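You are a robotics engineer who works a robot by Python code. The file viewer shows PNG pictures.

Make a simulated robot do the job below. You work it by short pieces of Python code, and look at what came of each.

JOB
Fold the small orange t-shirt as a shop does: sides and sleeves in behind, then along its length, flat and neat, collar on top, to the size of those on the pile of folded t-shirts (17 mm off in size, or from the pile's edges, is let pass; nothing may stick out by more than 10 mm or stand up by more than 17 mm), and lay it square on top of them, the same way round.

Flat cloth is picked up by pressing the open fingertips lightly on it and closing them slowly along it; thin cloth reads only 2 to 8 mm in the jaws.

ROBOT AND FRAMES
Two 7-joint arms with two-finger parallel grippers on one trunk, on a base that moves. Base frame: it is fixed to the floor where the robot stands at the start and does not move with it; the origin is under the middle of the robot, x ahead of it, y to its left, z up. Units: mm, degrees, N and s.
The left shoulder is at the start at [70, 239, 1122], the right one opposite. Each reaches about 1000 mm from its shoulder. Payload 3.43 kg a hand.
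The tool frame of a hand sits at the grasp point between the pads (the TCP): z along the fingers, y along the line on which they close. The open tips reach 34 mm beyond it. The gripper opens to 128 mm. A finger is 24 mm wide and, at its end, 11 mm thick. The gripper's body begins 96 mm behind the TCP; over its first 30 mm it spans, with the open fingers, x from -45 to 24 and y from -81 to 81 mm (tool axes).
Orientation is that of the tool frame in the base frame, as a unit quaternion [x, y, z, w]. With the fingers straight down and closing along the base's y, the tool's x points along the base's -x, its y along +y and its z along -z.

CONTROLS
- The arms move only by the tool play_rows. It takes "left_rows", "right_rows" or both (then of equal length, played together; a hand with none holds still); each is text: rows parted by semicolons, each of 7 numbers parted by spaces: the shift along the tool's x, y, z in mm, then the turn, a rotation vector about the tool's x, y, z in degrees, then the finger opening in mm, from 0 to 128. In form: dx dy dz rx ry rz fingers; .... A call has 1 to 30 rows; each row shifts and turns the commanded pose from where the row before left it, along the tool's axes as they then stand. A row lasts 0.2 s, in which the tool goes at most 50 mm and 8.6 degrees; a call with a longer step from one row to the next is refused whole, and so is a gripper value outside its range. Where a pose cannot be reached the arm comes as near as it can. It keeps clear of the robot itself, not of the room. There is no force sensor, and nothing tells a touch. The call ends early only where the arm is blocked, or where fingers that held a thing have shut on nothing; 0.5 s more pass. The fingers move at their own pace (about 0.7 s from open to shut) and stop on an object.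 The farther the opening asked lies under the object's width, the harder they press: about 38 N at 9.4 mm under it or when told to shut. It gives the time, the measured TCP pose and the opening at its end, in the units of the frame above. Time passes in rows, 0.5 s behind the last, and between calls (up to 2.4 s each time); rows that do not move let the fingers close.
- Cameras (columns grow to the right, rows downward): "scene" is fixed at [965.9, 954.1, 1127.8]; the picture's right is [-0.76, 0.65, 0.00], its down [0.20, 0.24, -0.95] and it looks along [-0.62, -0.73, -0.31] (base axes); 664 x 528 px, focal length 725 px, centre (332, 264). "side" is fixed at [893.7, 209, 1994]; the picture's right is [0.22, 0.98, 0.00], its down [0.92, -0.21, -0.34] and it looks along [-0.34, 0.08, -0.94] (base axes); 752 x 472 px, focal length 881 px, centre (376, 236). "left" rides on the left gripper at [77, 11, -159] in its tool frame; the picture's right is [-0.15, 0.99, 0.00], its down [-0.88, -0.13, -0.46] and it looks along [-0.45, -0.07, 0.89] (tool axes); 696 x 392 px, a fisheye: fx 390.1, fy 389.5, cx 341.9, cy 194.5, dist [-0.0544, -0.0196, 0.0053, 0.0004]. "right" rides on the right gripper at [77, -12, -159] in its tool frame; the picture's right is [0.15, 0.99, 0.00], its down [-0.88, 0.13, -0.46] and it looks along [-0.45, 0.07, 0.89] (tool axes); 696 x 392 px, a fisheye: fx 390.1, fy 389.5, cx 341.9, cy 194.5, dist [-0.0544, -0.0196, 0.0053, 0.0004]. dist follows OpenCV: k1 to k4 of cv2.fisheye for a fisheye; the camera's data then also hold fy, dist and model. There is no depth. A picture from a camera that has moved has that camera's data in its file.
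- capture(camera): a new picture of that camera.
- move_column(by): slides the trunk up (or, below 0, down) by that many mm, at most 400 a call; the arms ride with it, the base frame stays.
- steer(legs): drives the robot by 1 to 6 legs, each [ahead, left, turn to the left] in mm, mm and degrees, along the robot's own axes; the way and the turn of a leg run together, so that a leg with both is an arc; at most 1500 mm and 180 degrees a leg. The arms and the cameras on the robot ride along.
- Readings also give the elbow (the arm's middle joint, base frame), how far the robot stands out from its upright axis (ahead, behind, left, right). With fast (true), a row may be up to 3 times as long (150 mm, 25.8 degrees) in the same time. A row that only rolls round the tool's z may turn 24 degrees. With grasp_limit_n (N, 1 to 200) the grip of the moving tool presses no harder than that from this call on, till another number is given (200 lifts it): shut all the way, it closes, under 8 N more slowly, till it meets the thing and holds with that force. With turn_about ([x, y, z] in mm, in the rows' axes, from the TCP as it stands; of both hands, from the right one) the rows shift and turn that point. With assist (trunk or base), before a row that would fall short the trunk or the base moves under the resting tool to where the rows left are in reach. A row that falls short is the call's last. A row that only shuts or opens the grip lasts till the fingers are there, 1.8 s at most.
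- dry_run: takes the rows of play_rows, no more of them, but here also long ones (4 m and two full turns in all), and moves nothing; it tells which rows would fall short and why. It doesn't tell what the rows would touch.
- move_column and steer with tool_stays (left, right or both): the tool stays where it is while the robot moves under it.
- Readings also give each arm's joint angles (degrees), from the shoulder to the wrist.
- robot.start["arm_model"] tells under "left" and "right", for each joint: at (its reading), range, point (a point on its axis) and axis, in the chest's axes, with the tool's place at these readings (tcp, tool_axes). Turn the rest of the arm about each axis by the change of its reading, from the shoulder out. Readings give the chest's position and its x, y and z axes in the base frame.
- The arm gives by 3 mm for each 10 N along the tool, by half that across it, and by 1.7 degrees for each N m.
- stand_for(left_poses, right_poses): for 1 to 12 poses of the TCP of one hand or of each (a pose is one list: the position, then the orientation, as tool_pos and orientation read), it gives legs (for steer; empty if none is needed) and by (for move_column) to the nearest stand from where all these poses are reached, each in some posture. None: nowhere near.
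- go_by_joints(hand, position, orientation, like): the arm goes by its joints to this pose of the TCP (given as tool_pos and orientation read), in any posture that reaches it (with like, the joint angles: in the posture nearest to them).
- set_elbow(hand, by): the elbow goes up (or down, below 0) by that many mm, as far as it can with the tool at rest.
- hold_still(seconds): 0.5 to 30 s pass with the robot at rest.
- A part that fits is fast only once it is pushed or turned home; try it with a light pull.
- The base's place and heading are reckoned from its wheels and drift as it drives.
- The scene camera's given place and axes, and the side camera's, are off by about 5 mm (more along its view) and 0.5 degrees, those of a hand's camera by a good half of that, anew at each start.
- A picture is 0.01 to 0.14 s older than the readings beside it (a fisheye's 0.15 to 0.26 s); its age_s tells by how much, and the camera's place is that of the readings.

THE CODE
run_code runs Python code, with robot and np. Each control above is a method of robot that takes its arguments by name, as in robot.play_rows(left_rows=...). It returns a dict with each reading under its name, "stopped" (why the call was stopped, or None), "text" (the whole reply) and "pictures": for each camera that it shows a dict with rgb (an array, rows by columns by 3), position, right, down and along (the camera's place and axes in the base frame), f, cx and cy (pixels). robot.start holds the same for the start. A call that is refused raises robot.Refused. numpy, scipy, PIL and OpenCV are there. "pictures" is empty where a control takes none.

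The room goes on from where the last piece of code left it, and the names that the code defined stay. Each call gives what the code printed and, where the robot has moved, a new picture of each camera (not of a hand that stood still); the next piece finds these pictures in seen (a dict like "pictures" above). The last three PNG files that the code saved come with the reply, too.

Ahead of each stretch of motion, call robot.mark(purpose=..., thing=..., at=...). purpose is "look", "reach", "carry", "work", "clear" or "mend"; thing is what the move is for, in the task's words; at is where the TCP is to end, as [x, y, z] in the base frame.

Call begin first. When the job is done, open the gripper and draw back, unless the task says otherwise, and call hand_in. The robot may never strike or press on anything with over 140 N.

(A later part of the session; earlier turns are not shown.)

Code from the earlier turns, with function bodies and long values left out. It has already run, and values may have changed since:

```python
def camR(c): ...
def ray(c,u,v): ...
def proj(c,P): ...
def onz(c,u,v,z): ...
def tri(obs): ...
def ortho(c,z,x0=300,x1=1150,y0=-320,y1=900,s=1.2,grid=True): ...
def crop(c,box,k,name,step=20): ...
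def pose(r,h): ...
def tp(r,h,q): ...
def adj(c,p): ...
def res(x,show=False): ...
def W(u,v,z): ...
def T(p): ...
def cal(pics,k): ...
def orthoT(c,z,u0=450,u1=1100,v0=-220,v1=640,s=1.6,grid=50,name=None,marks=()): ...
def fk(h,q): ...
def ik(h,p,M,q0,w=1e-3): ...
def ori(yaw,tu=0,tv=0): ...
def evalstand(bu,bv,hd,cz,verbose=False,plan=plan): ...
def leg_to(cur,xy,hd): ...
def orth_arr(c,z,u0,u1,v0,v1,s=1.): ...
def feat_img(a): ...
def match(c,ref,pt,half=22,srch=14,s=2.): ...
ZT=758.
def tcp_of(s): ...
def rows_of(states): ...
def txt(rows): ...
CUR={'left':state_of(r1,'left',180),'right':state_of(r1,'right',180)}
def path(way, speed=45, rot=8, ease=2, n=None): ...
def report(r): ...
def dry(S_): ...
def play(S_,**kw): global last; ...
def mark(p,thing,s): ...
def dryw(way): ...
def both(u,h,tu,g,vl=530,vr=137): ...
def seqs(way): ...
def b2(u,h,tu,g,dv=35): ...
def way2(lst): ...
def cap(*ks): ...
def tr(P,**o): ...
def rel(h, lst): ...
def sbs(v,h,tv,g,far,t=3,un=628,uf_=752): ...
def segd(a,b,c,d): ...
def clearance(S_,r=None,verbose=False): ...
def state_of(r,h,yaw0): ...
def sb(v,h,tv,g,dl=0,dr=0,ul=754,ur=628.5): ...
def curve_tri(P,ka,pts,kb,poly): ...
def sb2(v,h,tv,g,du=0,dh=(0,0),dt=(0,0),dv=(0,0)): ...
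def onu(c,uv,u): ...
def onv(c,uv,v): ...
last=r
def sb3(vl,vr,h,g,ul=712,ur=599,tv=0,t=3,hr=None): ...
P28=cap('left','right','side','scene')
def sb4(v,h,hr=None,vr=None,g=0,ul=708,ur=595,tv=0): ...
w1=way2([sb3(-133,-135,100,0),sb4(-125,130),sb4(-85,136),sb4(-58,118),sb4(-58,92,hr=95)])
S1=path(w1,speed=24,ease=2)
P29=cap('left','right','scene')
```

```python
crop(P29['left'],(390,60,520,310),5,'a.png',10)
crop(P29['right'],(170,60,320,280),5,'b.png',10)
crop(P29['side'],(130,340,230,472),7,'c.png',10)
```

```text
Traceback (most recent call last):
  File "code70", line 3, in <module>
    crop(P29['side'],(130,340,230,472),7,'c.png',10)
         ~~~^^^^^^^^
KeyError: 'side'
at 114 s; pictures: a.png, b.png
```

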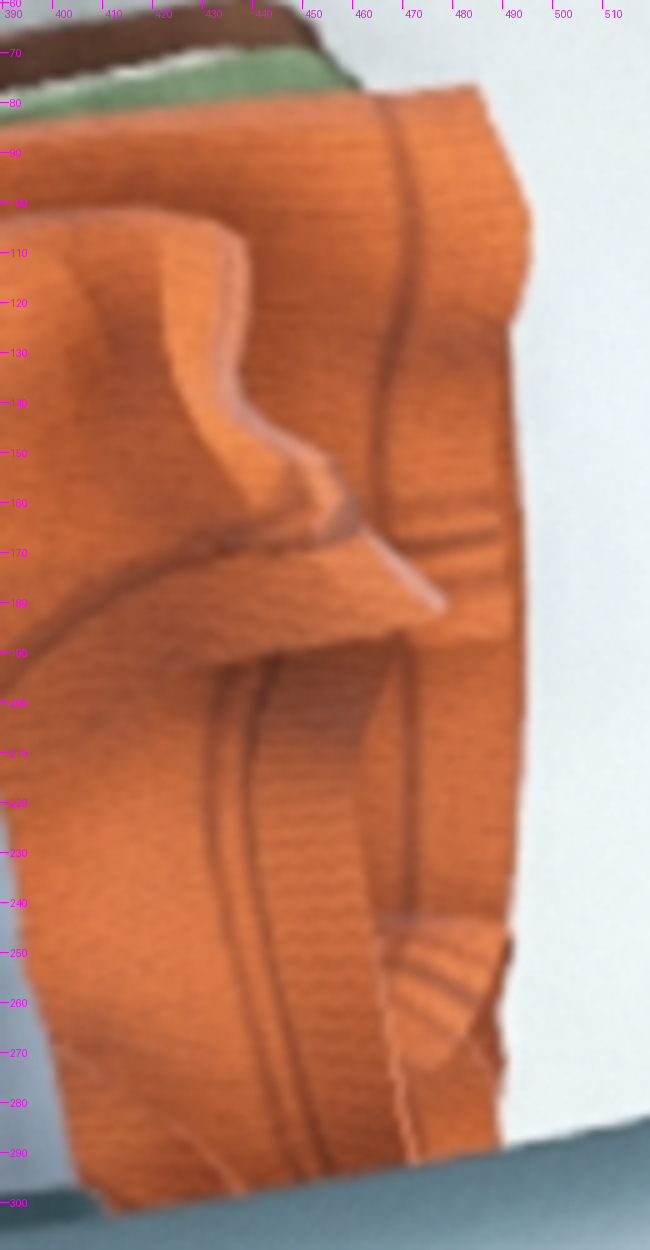

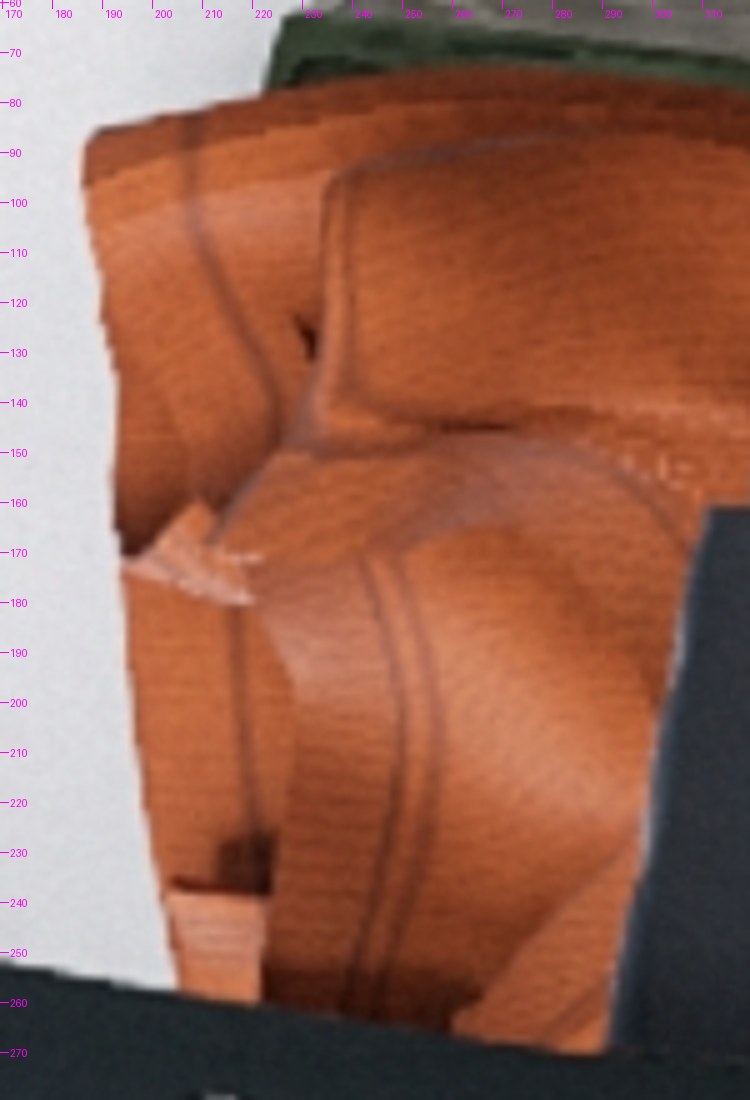

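```python
P29.update(cap('side'))
crop(P29['side'],(130,340,230,472),7,'c.png',10)
print('far tip',tr(P29,left=(478,181),scene=(20,251)))
print('near tip',tr(P29,right=(212,168),scene=(80,231)))
print('near flap corner',tr(P29,right=(194,172),left=(492,246)))
print('near flap corner',tr(P29,right=(194,172),scene=(58,252)))
print('near flap corner',tr(P29,right=(208,160),left=(476,272)))
print('far flap edge',tr(P29,right=(203,238),left=(491,187)))
orthoT(cal(P29,'left'),ZT+72,540,780,-190,-10,4,grid=20,name='a.png')
orthoT(cal(P29,'right'),ZT+72,540,780,-190,-10,4,grid=20,name='b.png')
```

```text
far tip (array([ 691.2, -128.7,   99.4]), [0.6, 0.6])
near tip (array([ 605.7, -126.1,  108.3]), [0.9, 0.9])
near flap corner (array([ 626.9, -148.6,   78.5]), [0.2, 0.2])
near flap corner (array([ 627. , -148.6,   78.9]), [0.4, 0.4])
near flap corner (array([ 613. , -135.7,   86.9]), [0.2, 0.2])
far flap edge (array([ 675.9, -143.8,   81.5]), [0.2, 0.2])
at 114 s; pictures: c.png, a.png, b.png
```

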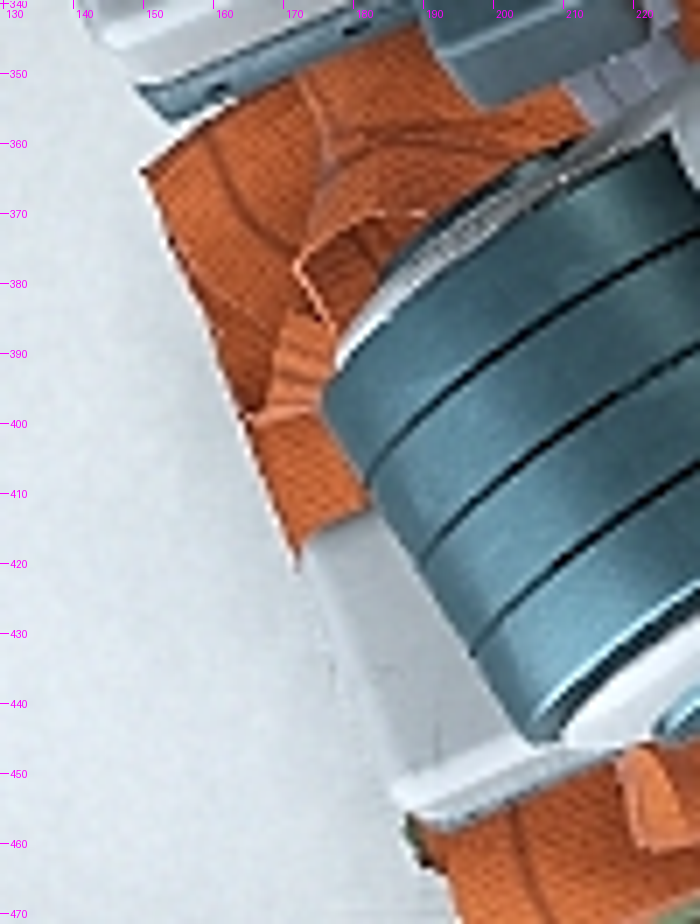

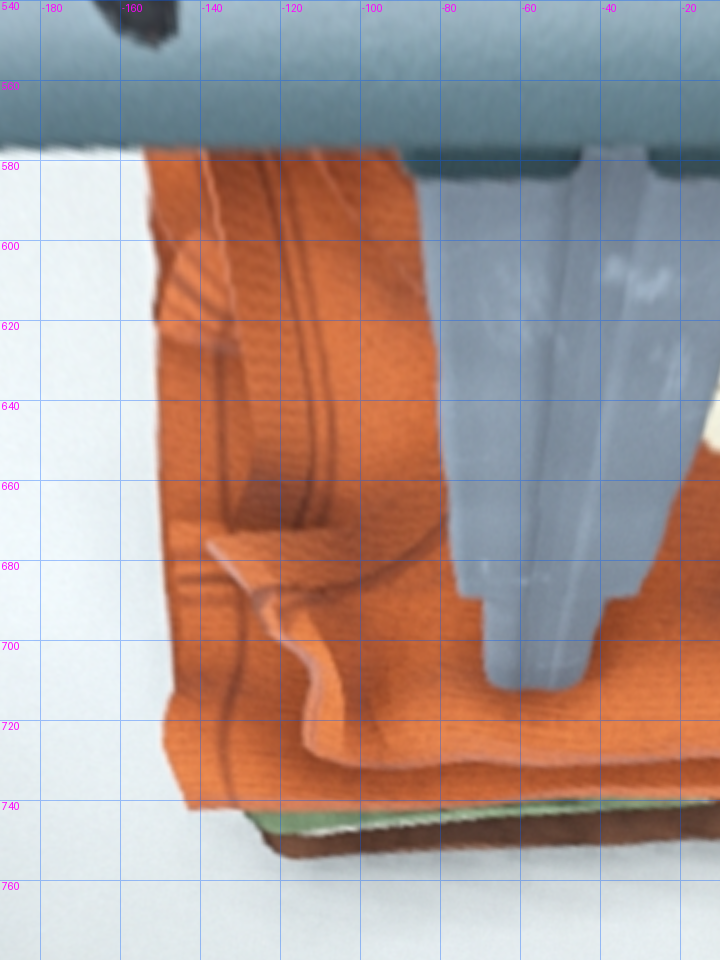

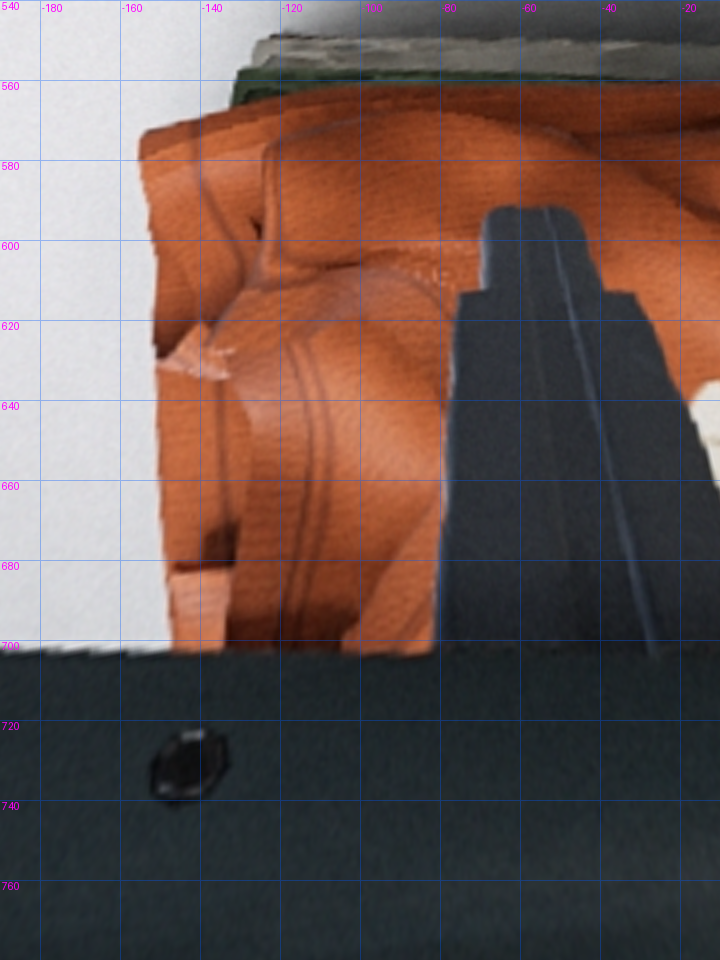

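```python
w2=way2([sb4(-66,82,hr=84),sb4(-90,78,hr=79),sb4(-112,76,hr=77,vr=-116),sb4(-122,73,hr=74,vr=-128)])
S2=path(w2,speed=9,ease=2)
print(len(S2['left'])-1)
mark('work','collar end of the orange t-shirt (smooth it flat)',w2['left'][-1])
play(S2)
P30=cap('left','right','scene','side')
crop(P30['scene'],(0,200,240,380),5,'a.png',20)
crop(P30['left'],(80,50,460,320),3,'b.png',20)
crop(P30['right'],(240,40,620,290),3,'c.png',20)
```

```text
11
stopped: None clock 117.0
left meas [ 708.7 -121.3   74.8    0.3   -2.9    0.2    0. ] err [0.7 2.2 1.8 0.3 0.1 0.2] q [87.0, -2.9, -102.5, 76.1, 92.8, -77.9, -100.9]
right meas [ 594.8 -128.    74.4  179.8    2.8    0.2    0. ] err [-2.5  1.   0.4 -0.2 -0.2  0.2] q [92.6, 34.5, -112.3, 127.6, -104.5, 72.5, -84.4]
at 117 s; pictures: scene, right, left, side, a.png, b.png, c.png
```

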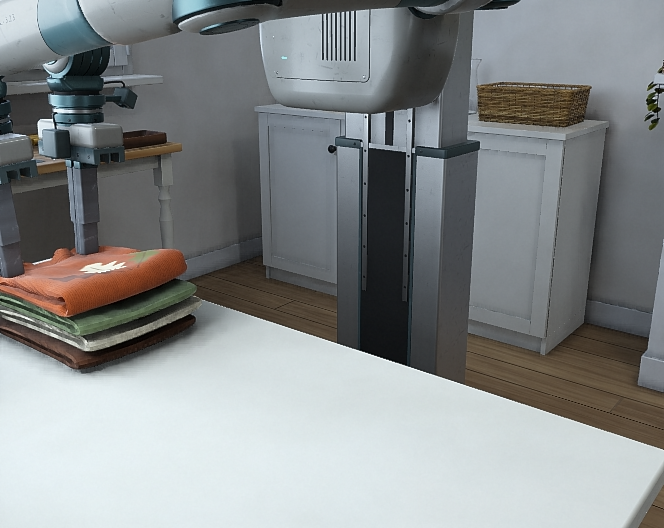

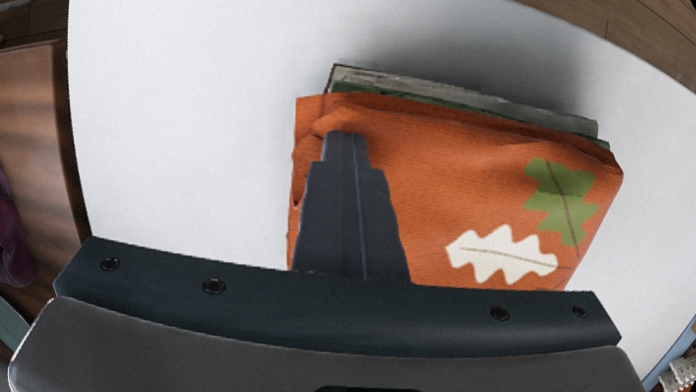

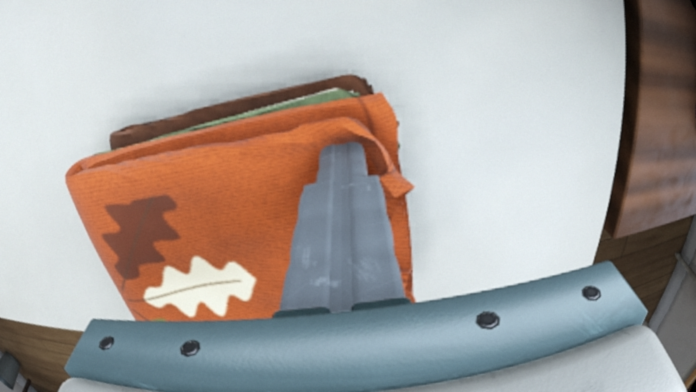

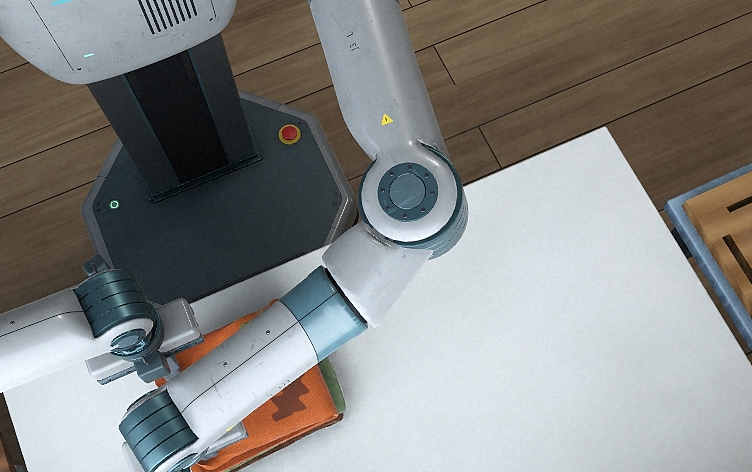

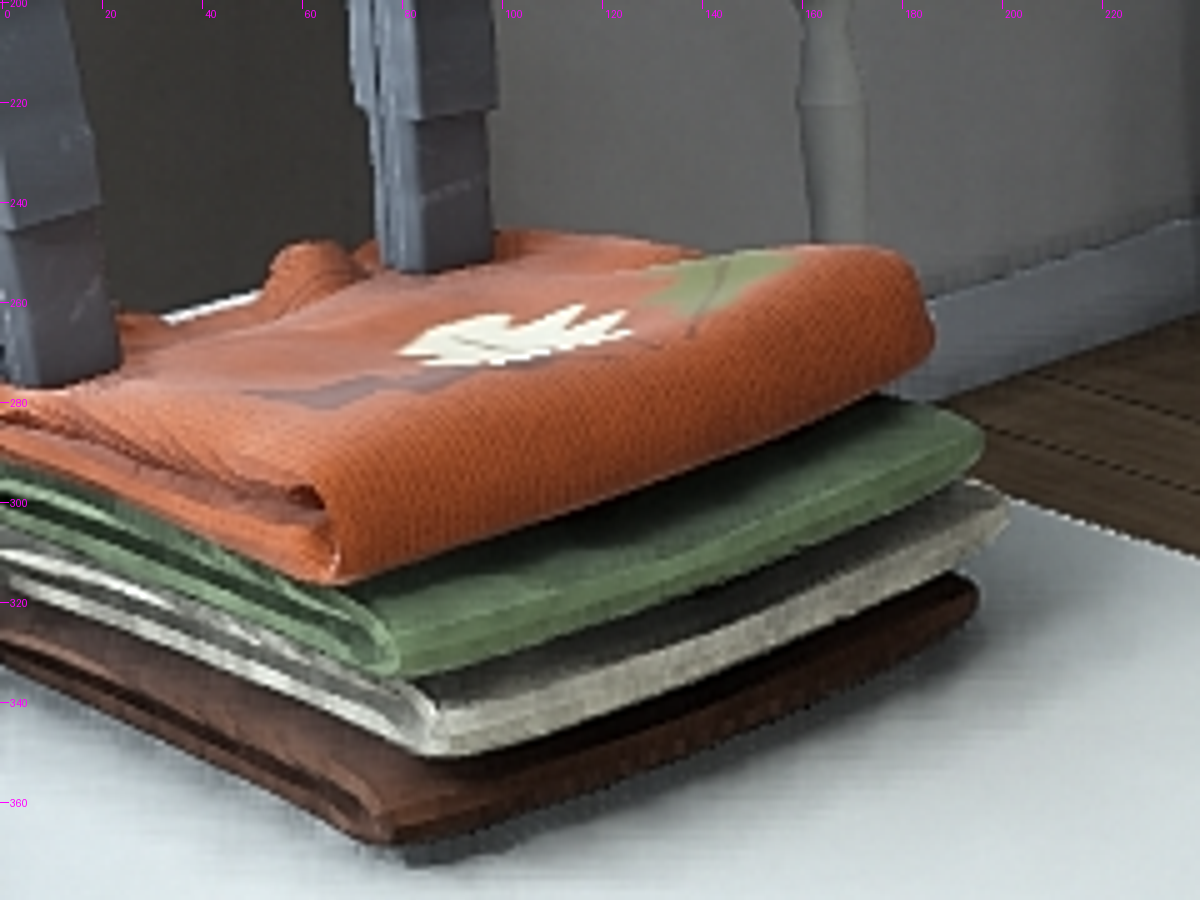

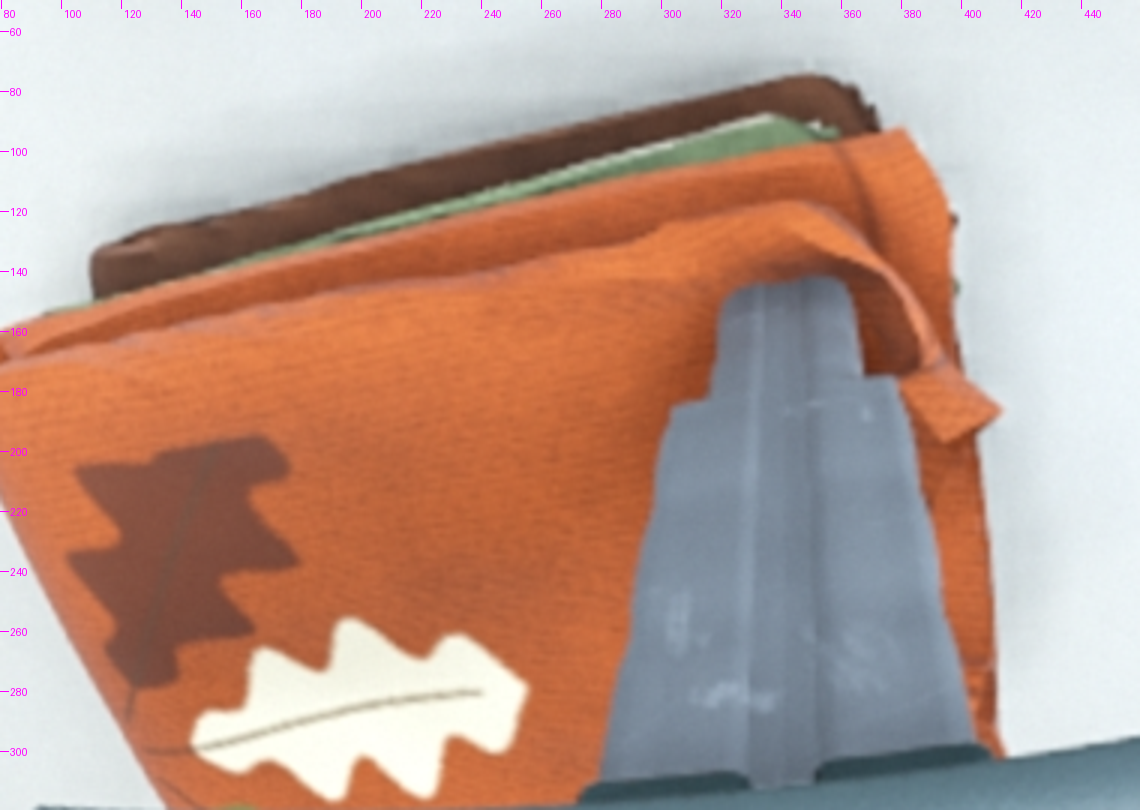

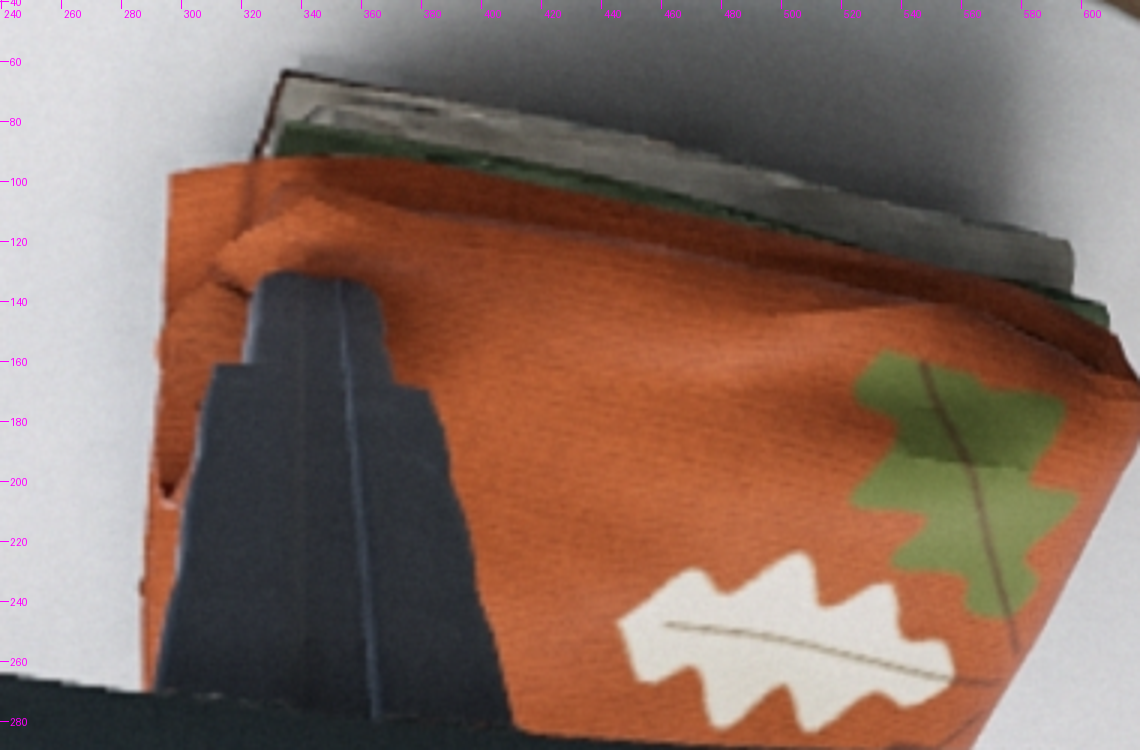

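```python
orthoT(cal(P30,'left'),ZT+78,520,800,-200,100,3,grid=20,name='a.png')
orthoT(cal(P30,'right'),ZT+78,520,800,-200,100,3,grid=20,name='b.png')
orthoT(cal(P30,'side'),ZT+75,520,800,-200,100,3,grid=20,name='c.png')
print('leaf tip',tr(P30,left=(256,279),right=(446,247)), tr(P30,right=(446,247),scene=(79,270)))
print('leaf stem',tr(P30,left=(143,298),right=(557,266)))
print('far tip', tr(P30,left=(413,186),side=(0,0)) if 0 else onu(cal(P30,'left'),(413,186),692))
for nm,P in (('before',P29),('now',P30)):
    pass
print('fold far bottom now',onu(cal(P30,'scene'),(66,316),737),'before',onu(cal(P29,'scene'),(74,320),737))
print('fold near now',onu(cal(P30,'scene'),(186,265),565),'before',onu(cal(P29,'scene'),(193,267),565))
print('green far',onu(cal(P30,'scene'),(79,332),736),'near',onu(cal(P30,'scene'),(196,289),562))
```

```text
leaf tip (array([643.5, -57.1,  82.8]), [0.3, 0.3]) (array([650.9, -56.9,  77.9]), [4.0, 4.0])
leaf stem (array([643.2,  24. ,  95.7]), [0.8, 0.8])
far tip [ 692.  -156.2   77.7]
fold far bottom now [737.   40.2  68.4] before [737.   55.2  67.5]
fold near now [565.  40.  83.] before [565.   53.2  83. ]
green far [736.   60.7  54.5] near [562.   52.9  52.7]
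at 117 s; pictures: a.png, b.png, c.png
```

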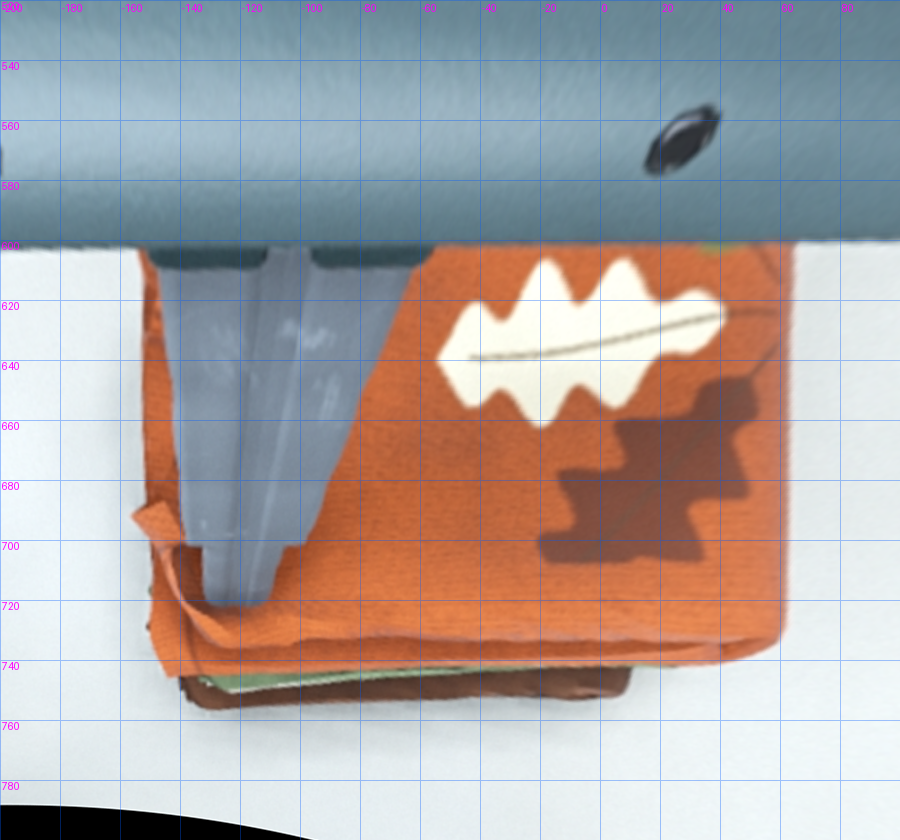

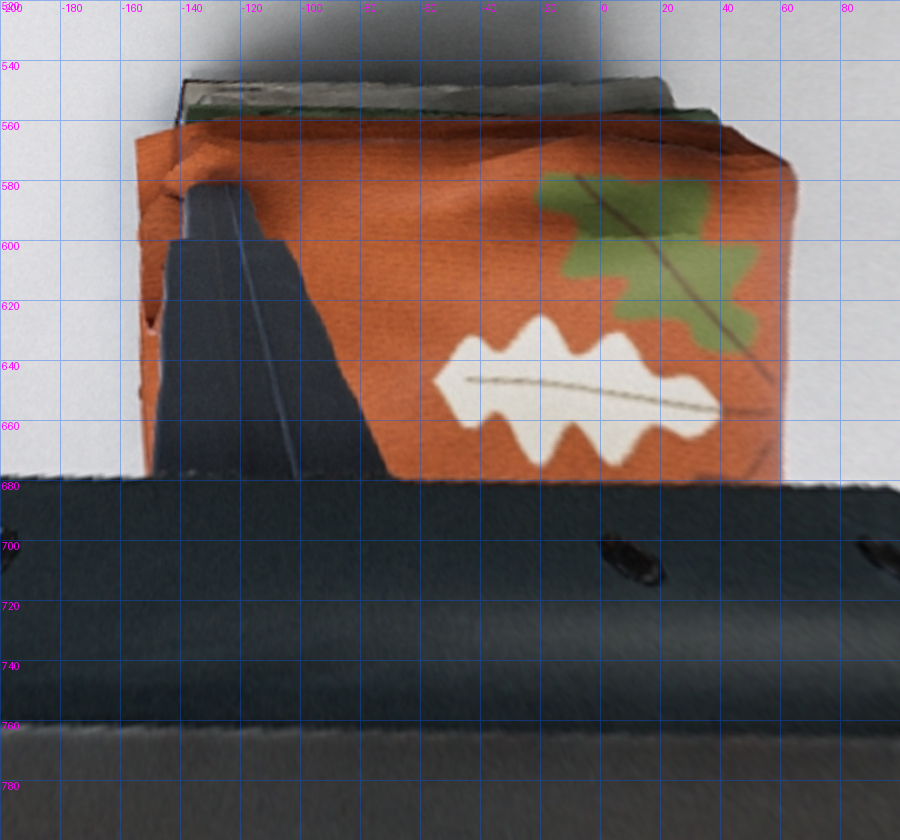

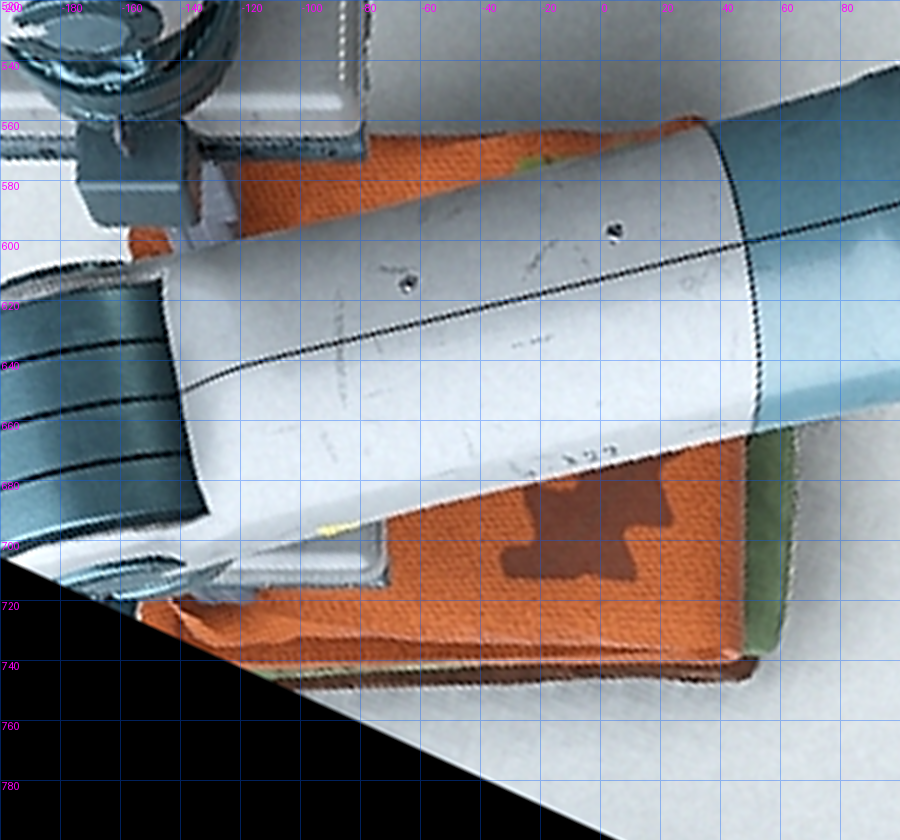

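```python
def spread(al,ar,ha,g,tv,har=None,ul=708,ur=595):
    d=(g+11)/2; s=np.sin(np.radians(-tv)); c=np.cos(np.radians(tv))
    har=ha if har is None else har
    return sb3(al-d*c,ar-d*c,ha+d*s,g,ul=ul,ur=ur,tv=tv,hr=har+d*s)
lst=[spread(-115,-121,72.5,0,-1,73.5),spread(-112,-118,72,0,-3,73),spread(-109.5,-115.5,71,0,-5,72),spread(-108.5,-114.5,70,0,-6,70.5)]
lst+=[spread(-108.5,-114.5,69.5,g,-6,70) for g in (5,10,14,18,22)]
lst+=[spread(-108.5,-114.5,69.5,22,tv,70) for tv in (-3,0,2)]
S3=seqs(way2(lst)); print(clearance(S3)); rr=dry(S3)
if 'every row' in rr['text']:
    mark('work','shoulders of the orange t-shirt (smooth them flat)',lst[-1][0])
    play(S3)
    P31=cap('left','right','scene','side')
    crop(P31['scene'],(0,200,240,380),5,'a.png',20)
    crop(P31['left'],(80,50,460,320),3,'b.png',20)
    crop(P31['right'],(240,40,620,290),3,'c.png',20)
```

```text
[3. 3. 3. 3. 3. 3. 3. 3. 3. 3. 3. 3. 3.]
every row is in reach
stopped: None clock 122.6
left meas [ 708.3 -124.3   73.2    0.2   -2.9    2.    22.4] err [0.3 2.1 4.2 0.2 0.1 0. ] q [87.4, -4.7, -103.4, 73.9, 93.5, -79.1, -101.4]
right meas [ 595.  -130.4   72.1  179.7    3.     2.    21.6] err [-2.3  1.6  2.6 -0.3 -0.  -0. ] q [92.4, 36.2, -112.5, 128.0, -105.2, 70.6, -85.5]
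at 123 s; pictures: scene, right, left, side, a.png, b.png, c.png
```

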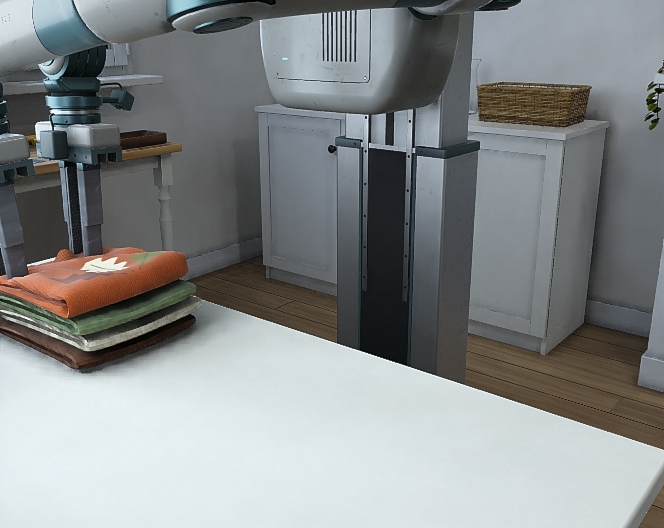

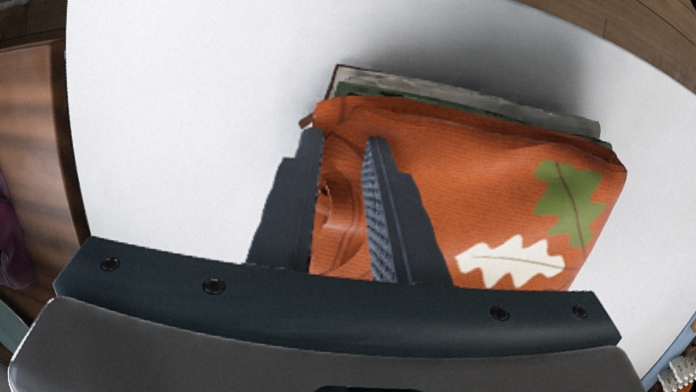

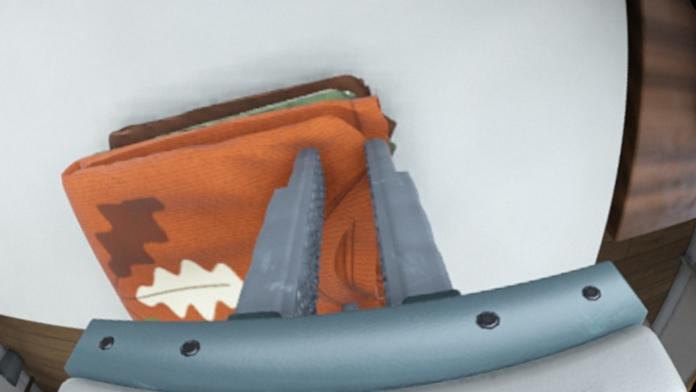

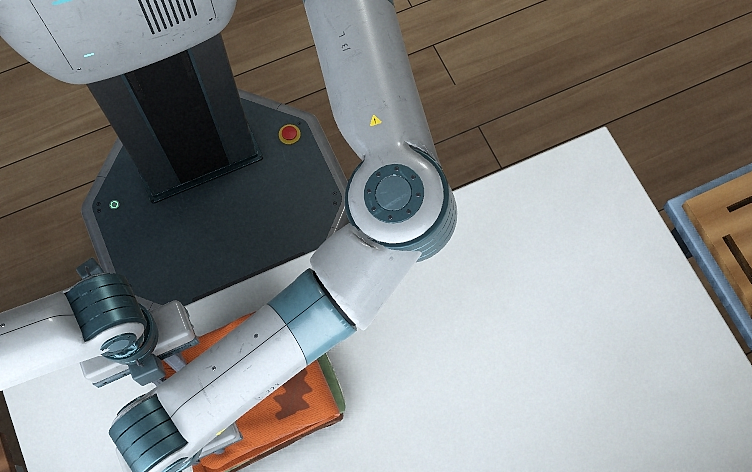

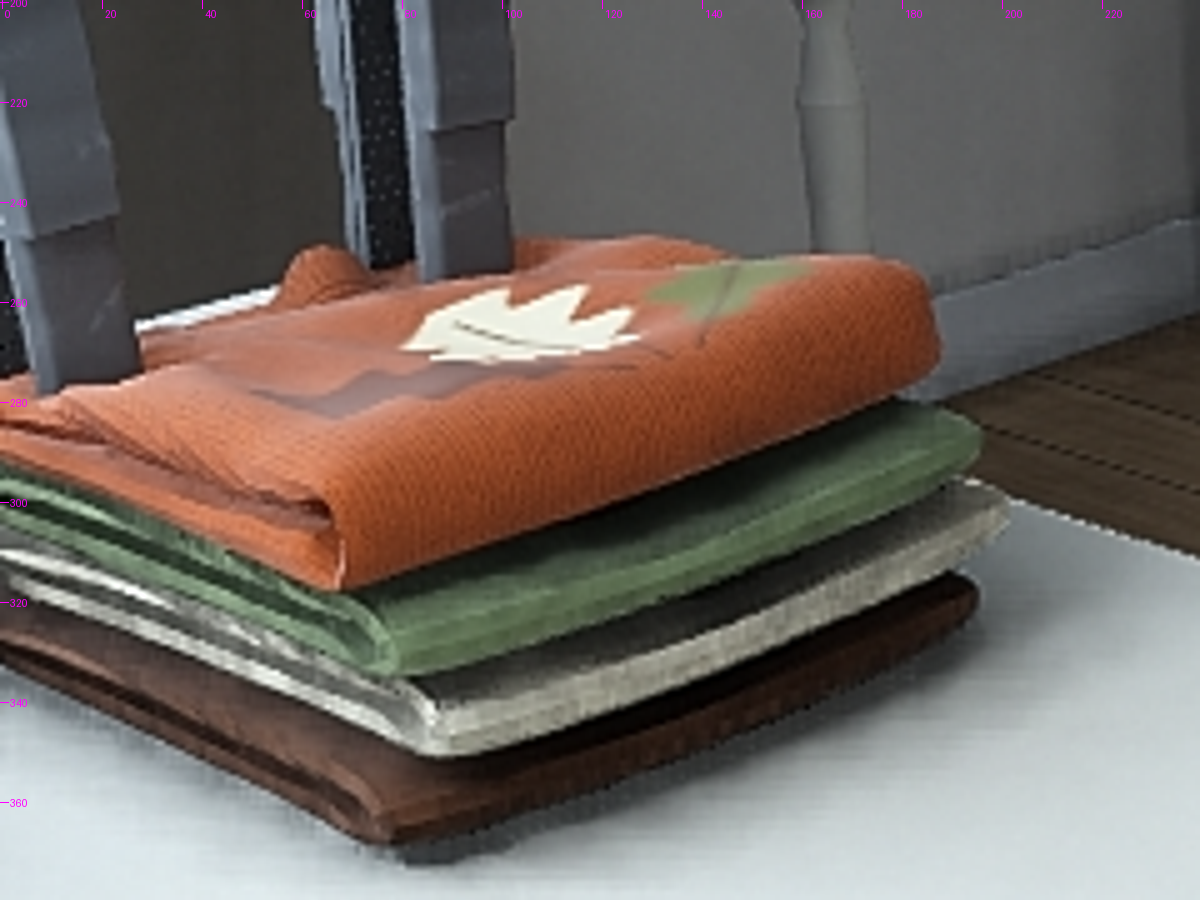

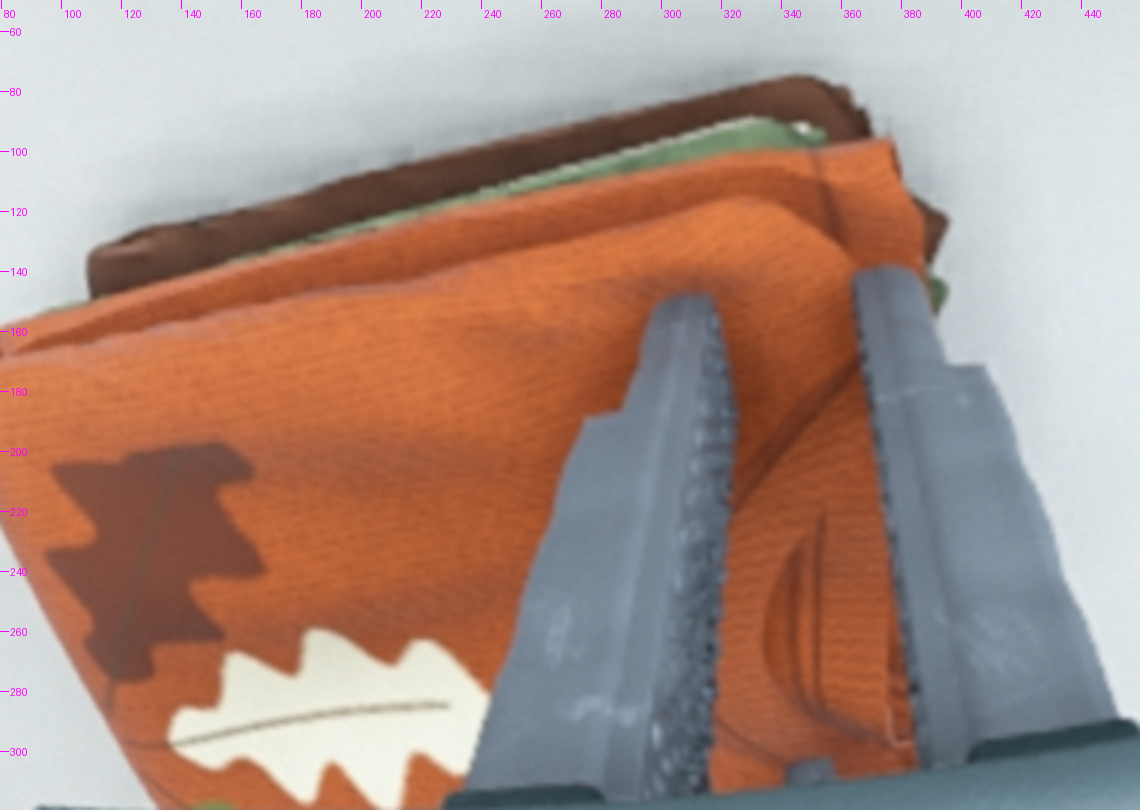

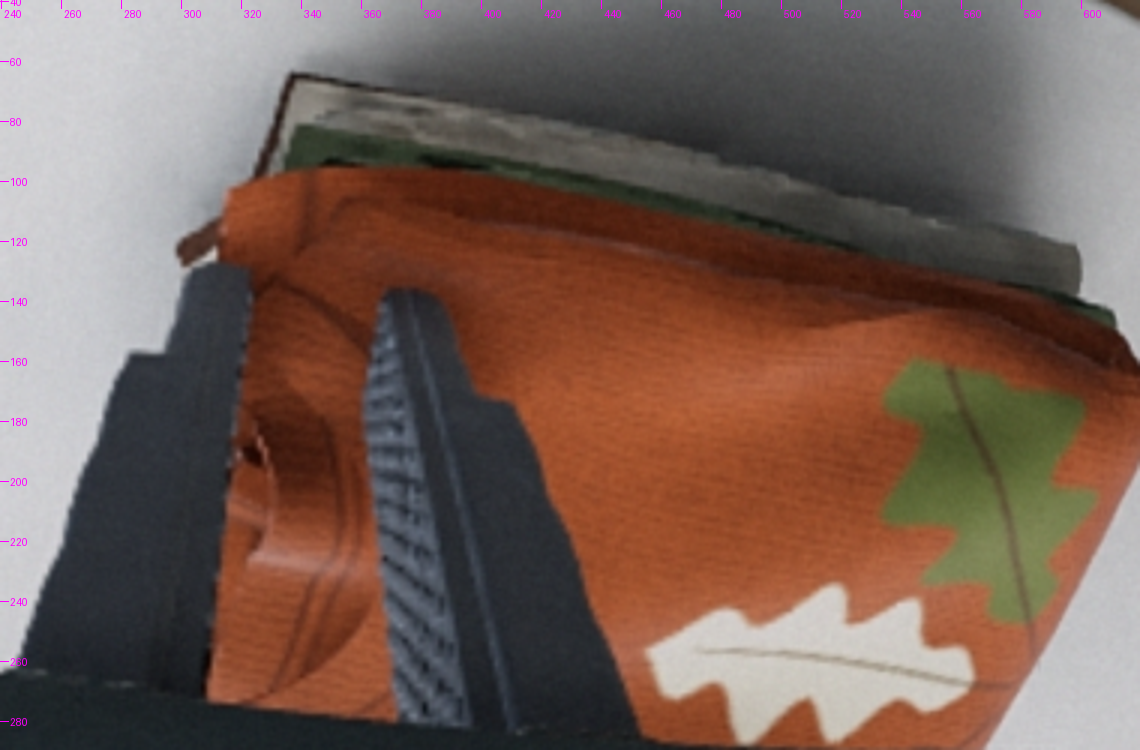

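```python
print(CUR); report(last)
P31=cap('left','right','scene','side')
orthoT(cal(P31,'left'),ZT+75,520,800,-200,100,3,grid=20,name='a.png')
orthoT(cal(P31,'right'),ZT+75,520,800,-200,100,3,grid=20,name='b.png')
crop(P31['right'],(290,110,400,290),6,'c.png',10)
print('leaf tip',tr(P31,right=(455,257),scene=(79,269)))
print('leaf stem',tr(P31,left=(135,297),right=(563,267)))
print('bump',tr(P31,right=(326,184),scene=(64,249)),tr(P31,right=(330,210),scene=(59,251)))
print('fold far bottom now',onu(cal(P31,'scene'),(68,317),737),'near',onu(cal(P31,'scene'),(188,268),565))
```

```text
{'left': array([ 708.        , -126.48994865,   68.9241583 ,    0.        ,   -3.        ,    2.        ,   22.        ]), 'right': array([ 597.3       , -131.98994865,   69.4241583 ,  180.        ,    3.        ,    2.        ,   22.        ])}
stopped: None clock 122.6
left meas [ 708.3 -124.3   73.2    0.2   -2.9    2.    22.4] err [0.3 2.1 4.2 0.2 0.1 0. ] q [87.4, -4.7, -103.4, 73.9, 93.5, -79.1, -101.4]
right meas [ 595.  -130.4   72.1  179.7    3.     2.    21.6] err [-2.3  1.6  2.6 -0.3 -0.  -0. ] q [92.4, 36.2, -112.5, 128.0, -105.2, 70.6, -85.5]
leaf tip (array([654.9, -51.9,  81.5]), [3.0, 3.0])
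leaf stem (array([644.1,  27.4,  98.4]), [0.8, 0.8])
bump (array([ 616.3, -140.5,   80.5]), [6.2, 6.2]) (array([ 629.3, -135.3,   82.2]), [4.0, 4.0])
fold far bottom now [737.   44.   68.2] near [565.   43.5  79.7]
at 123 s; pictures: a.png, b.png, c.png
```

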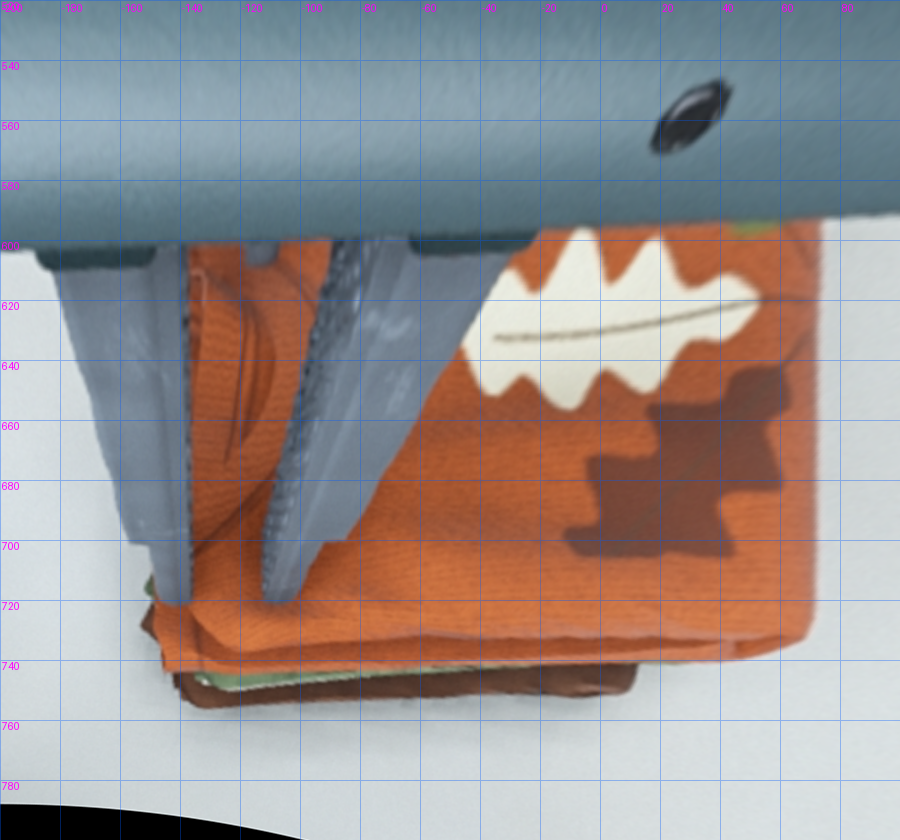

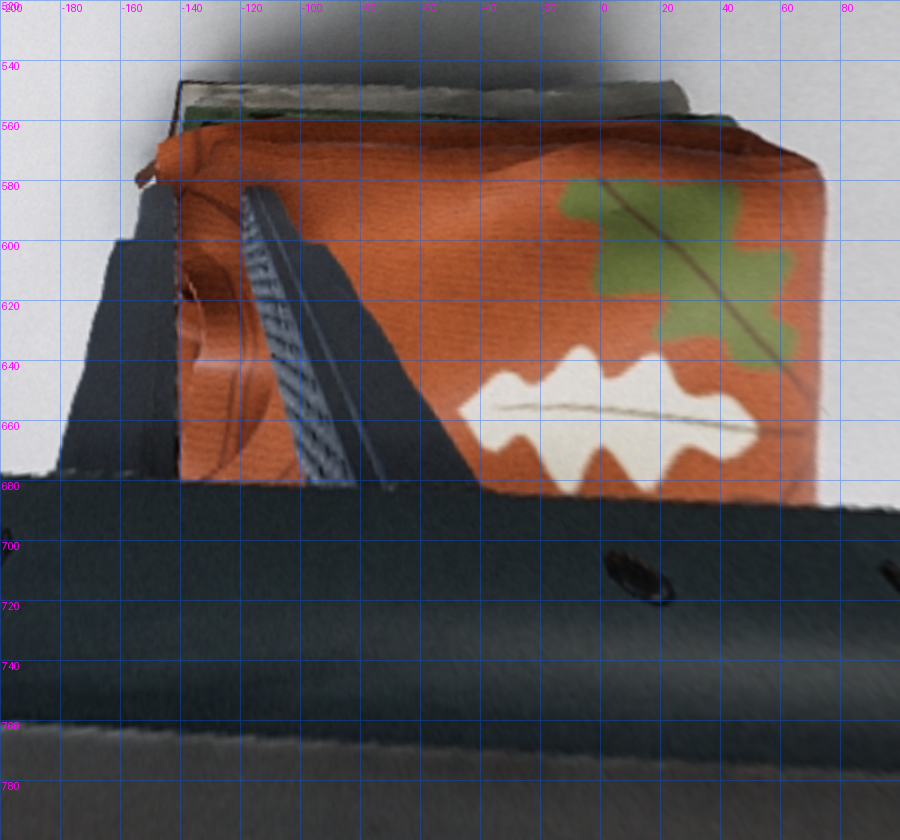

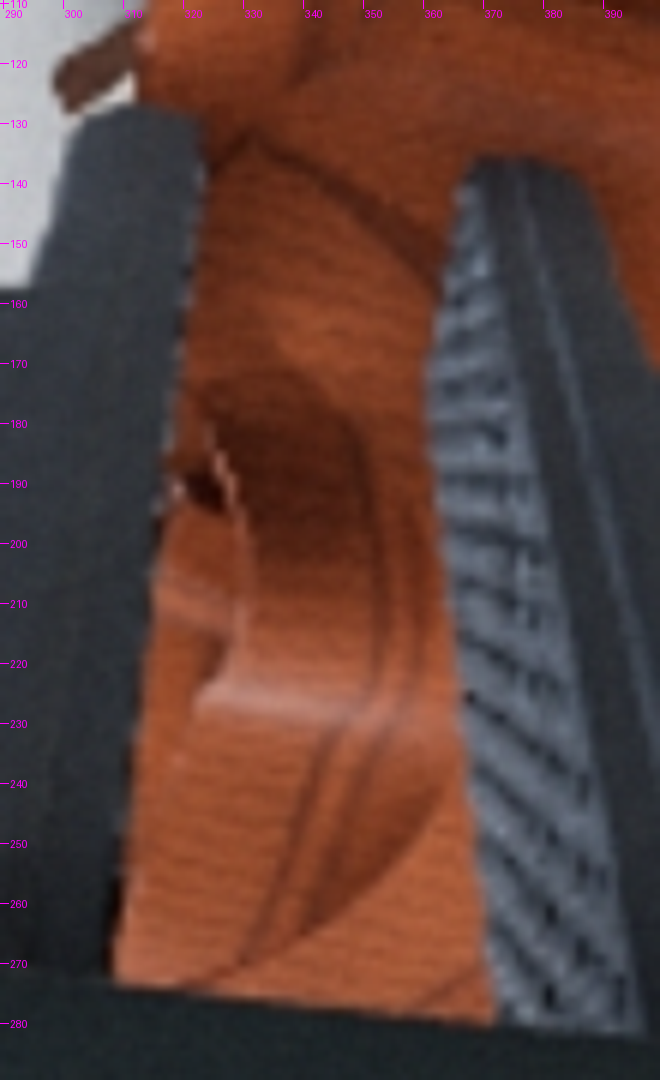

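```python
lst=[sb3(-125,-131,76,22,ul=708,ur=595,tv=1.5),sb3(-125,-131,92,22,ul=709,ur=596,tv=1),sb3(-125,-132,106,20,ul=718,ur=605,tv=0.5),sb3(-126,-133,110,14,ul=729,ur=616),sb3(-127,-134,108,6,ul=734,ur=621)]
S4=seqs(way2(lst)); print(clearance(S4)); rr=dry(S4)
if 'every row' in rr['text']:
    mark('work','collar of the orange t-shirt (pat it flat)',lst[-1][1])
    play(S4)
    P32=cap('left','right','scene','side')
    crop(P32['scene'],(0,200,240,380),5,'a.png',20)
    crop(P32['left'],(100,80,460,330),3,'b.png',20)
    crop(P32['right'],(240,30,600,290),3,'c.png',20)
```

```text
[3. 3. 3. 3. 3. 3.]
every row is in reach
stopped: None clock 124.2
left meas [ 734.3 -127.5  109.    -0.    -3.     0.2    6. ] err [ 0.3  1.   1.  -0.   0.   0.2] q [89.4, -4.3, -100.1, 70.6, 95.4, -81.2, -105.6]
right meas [ 621.  -135.4  107.9  179.8    2.8    0.2    5.2] err [-2.3 -0.4 -0.1 -0.2 -0.2  0.2] q [97.2, 35.7, -111.0, 124.9, -98.0, 72.8, -90.0]
at 124 s; pictures: scene, right, left, side, a.png, b.png, c.png
```

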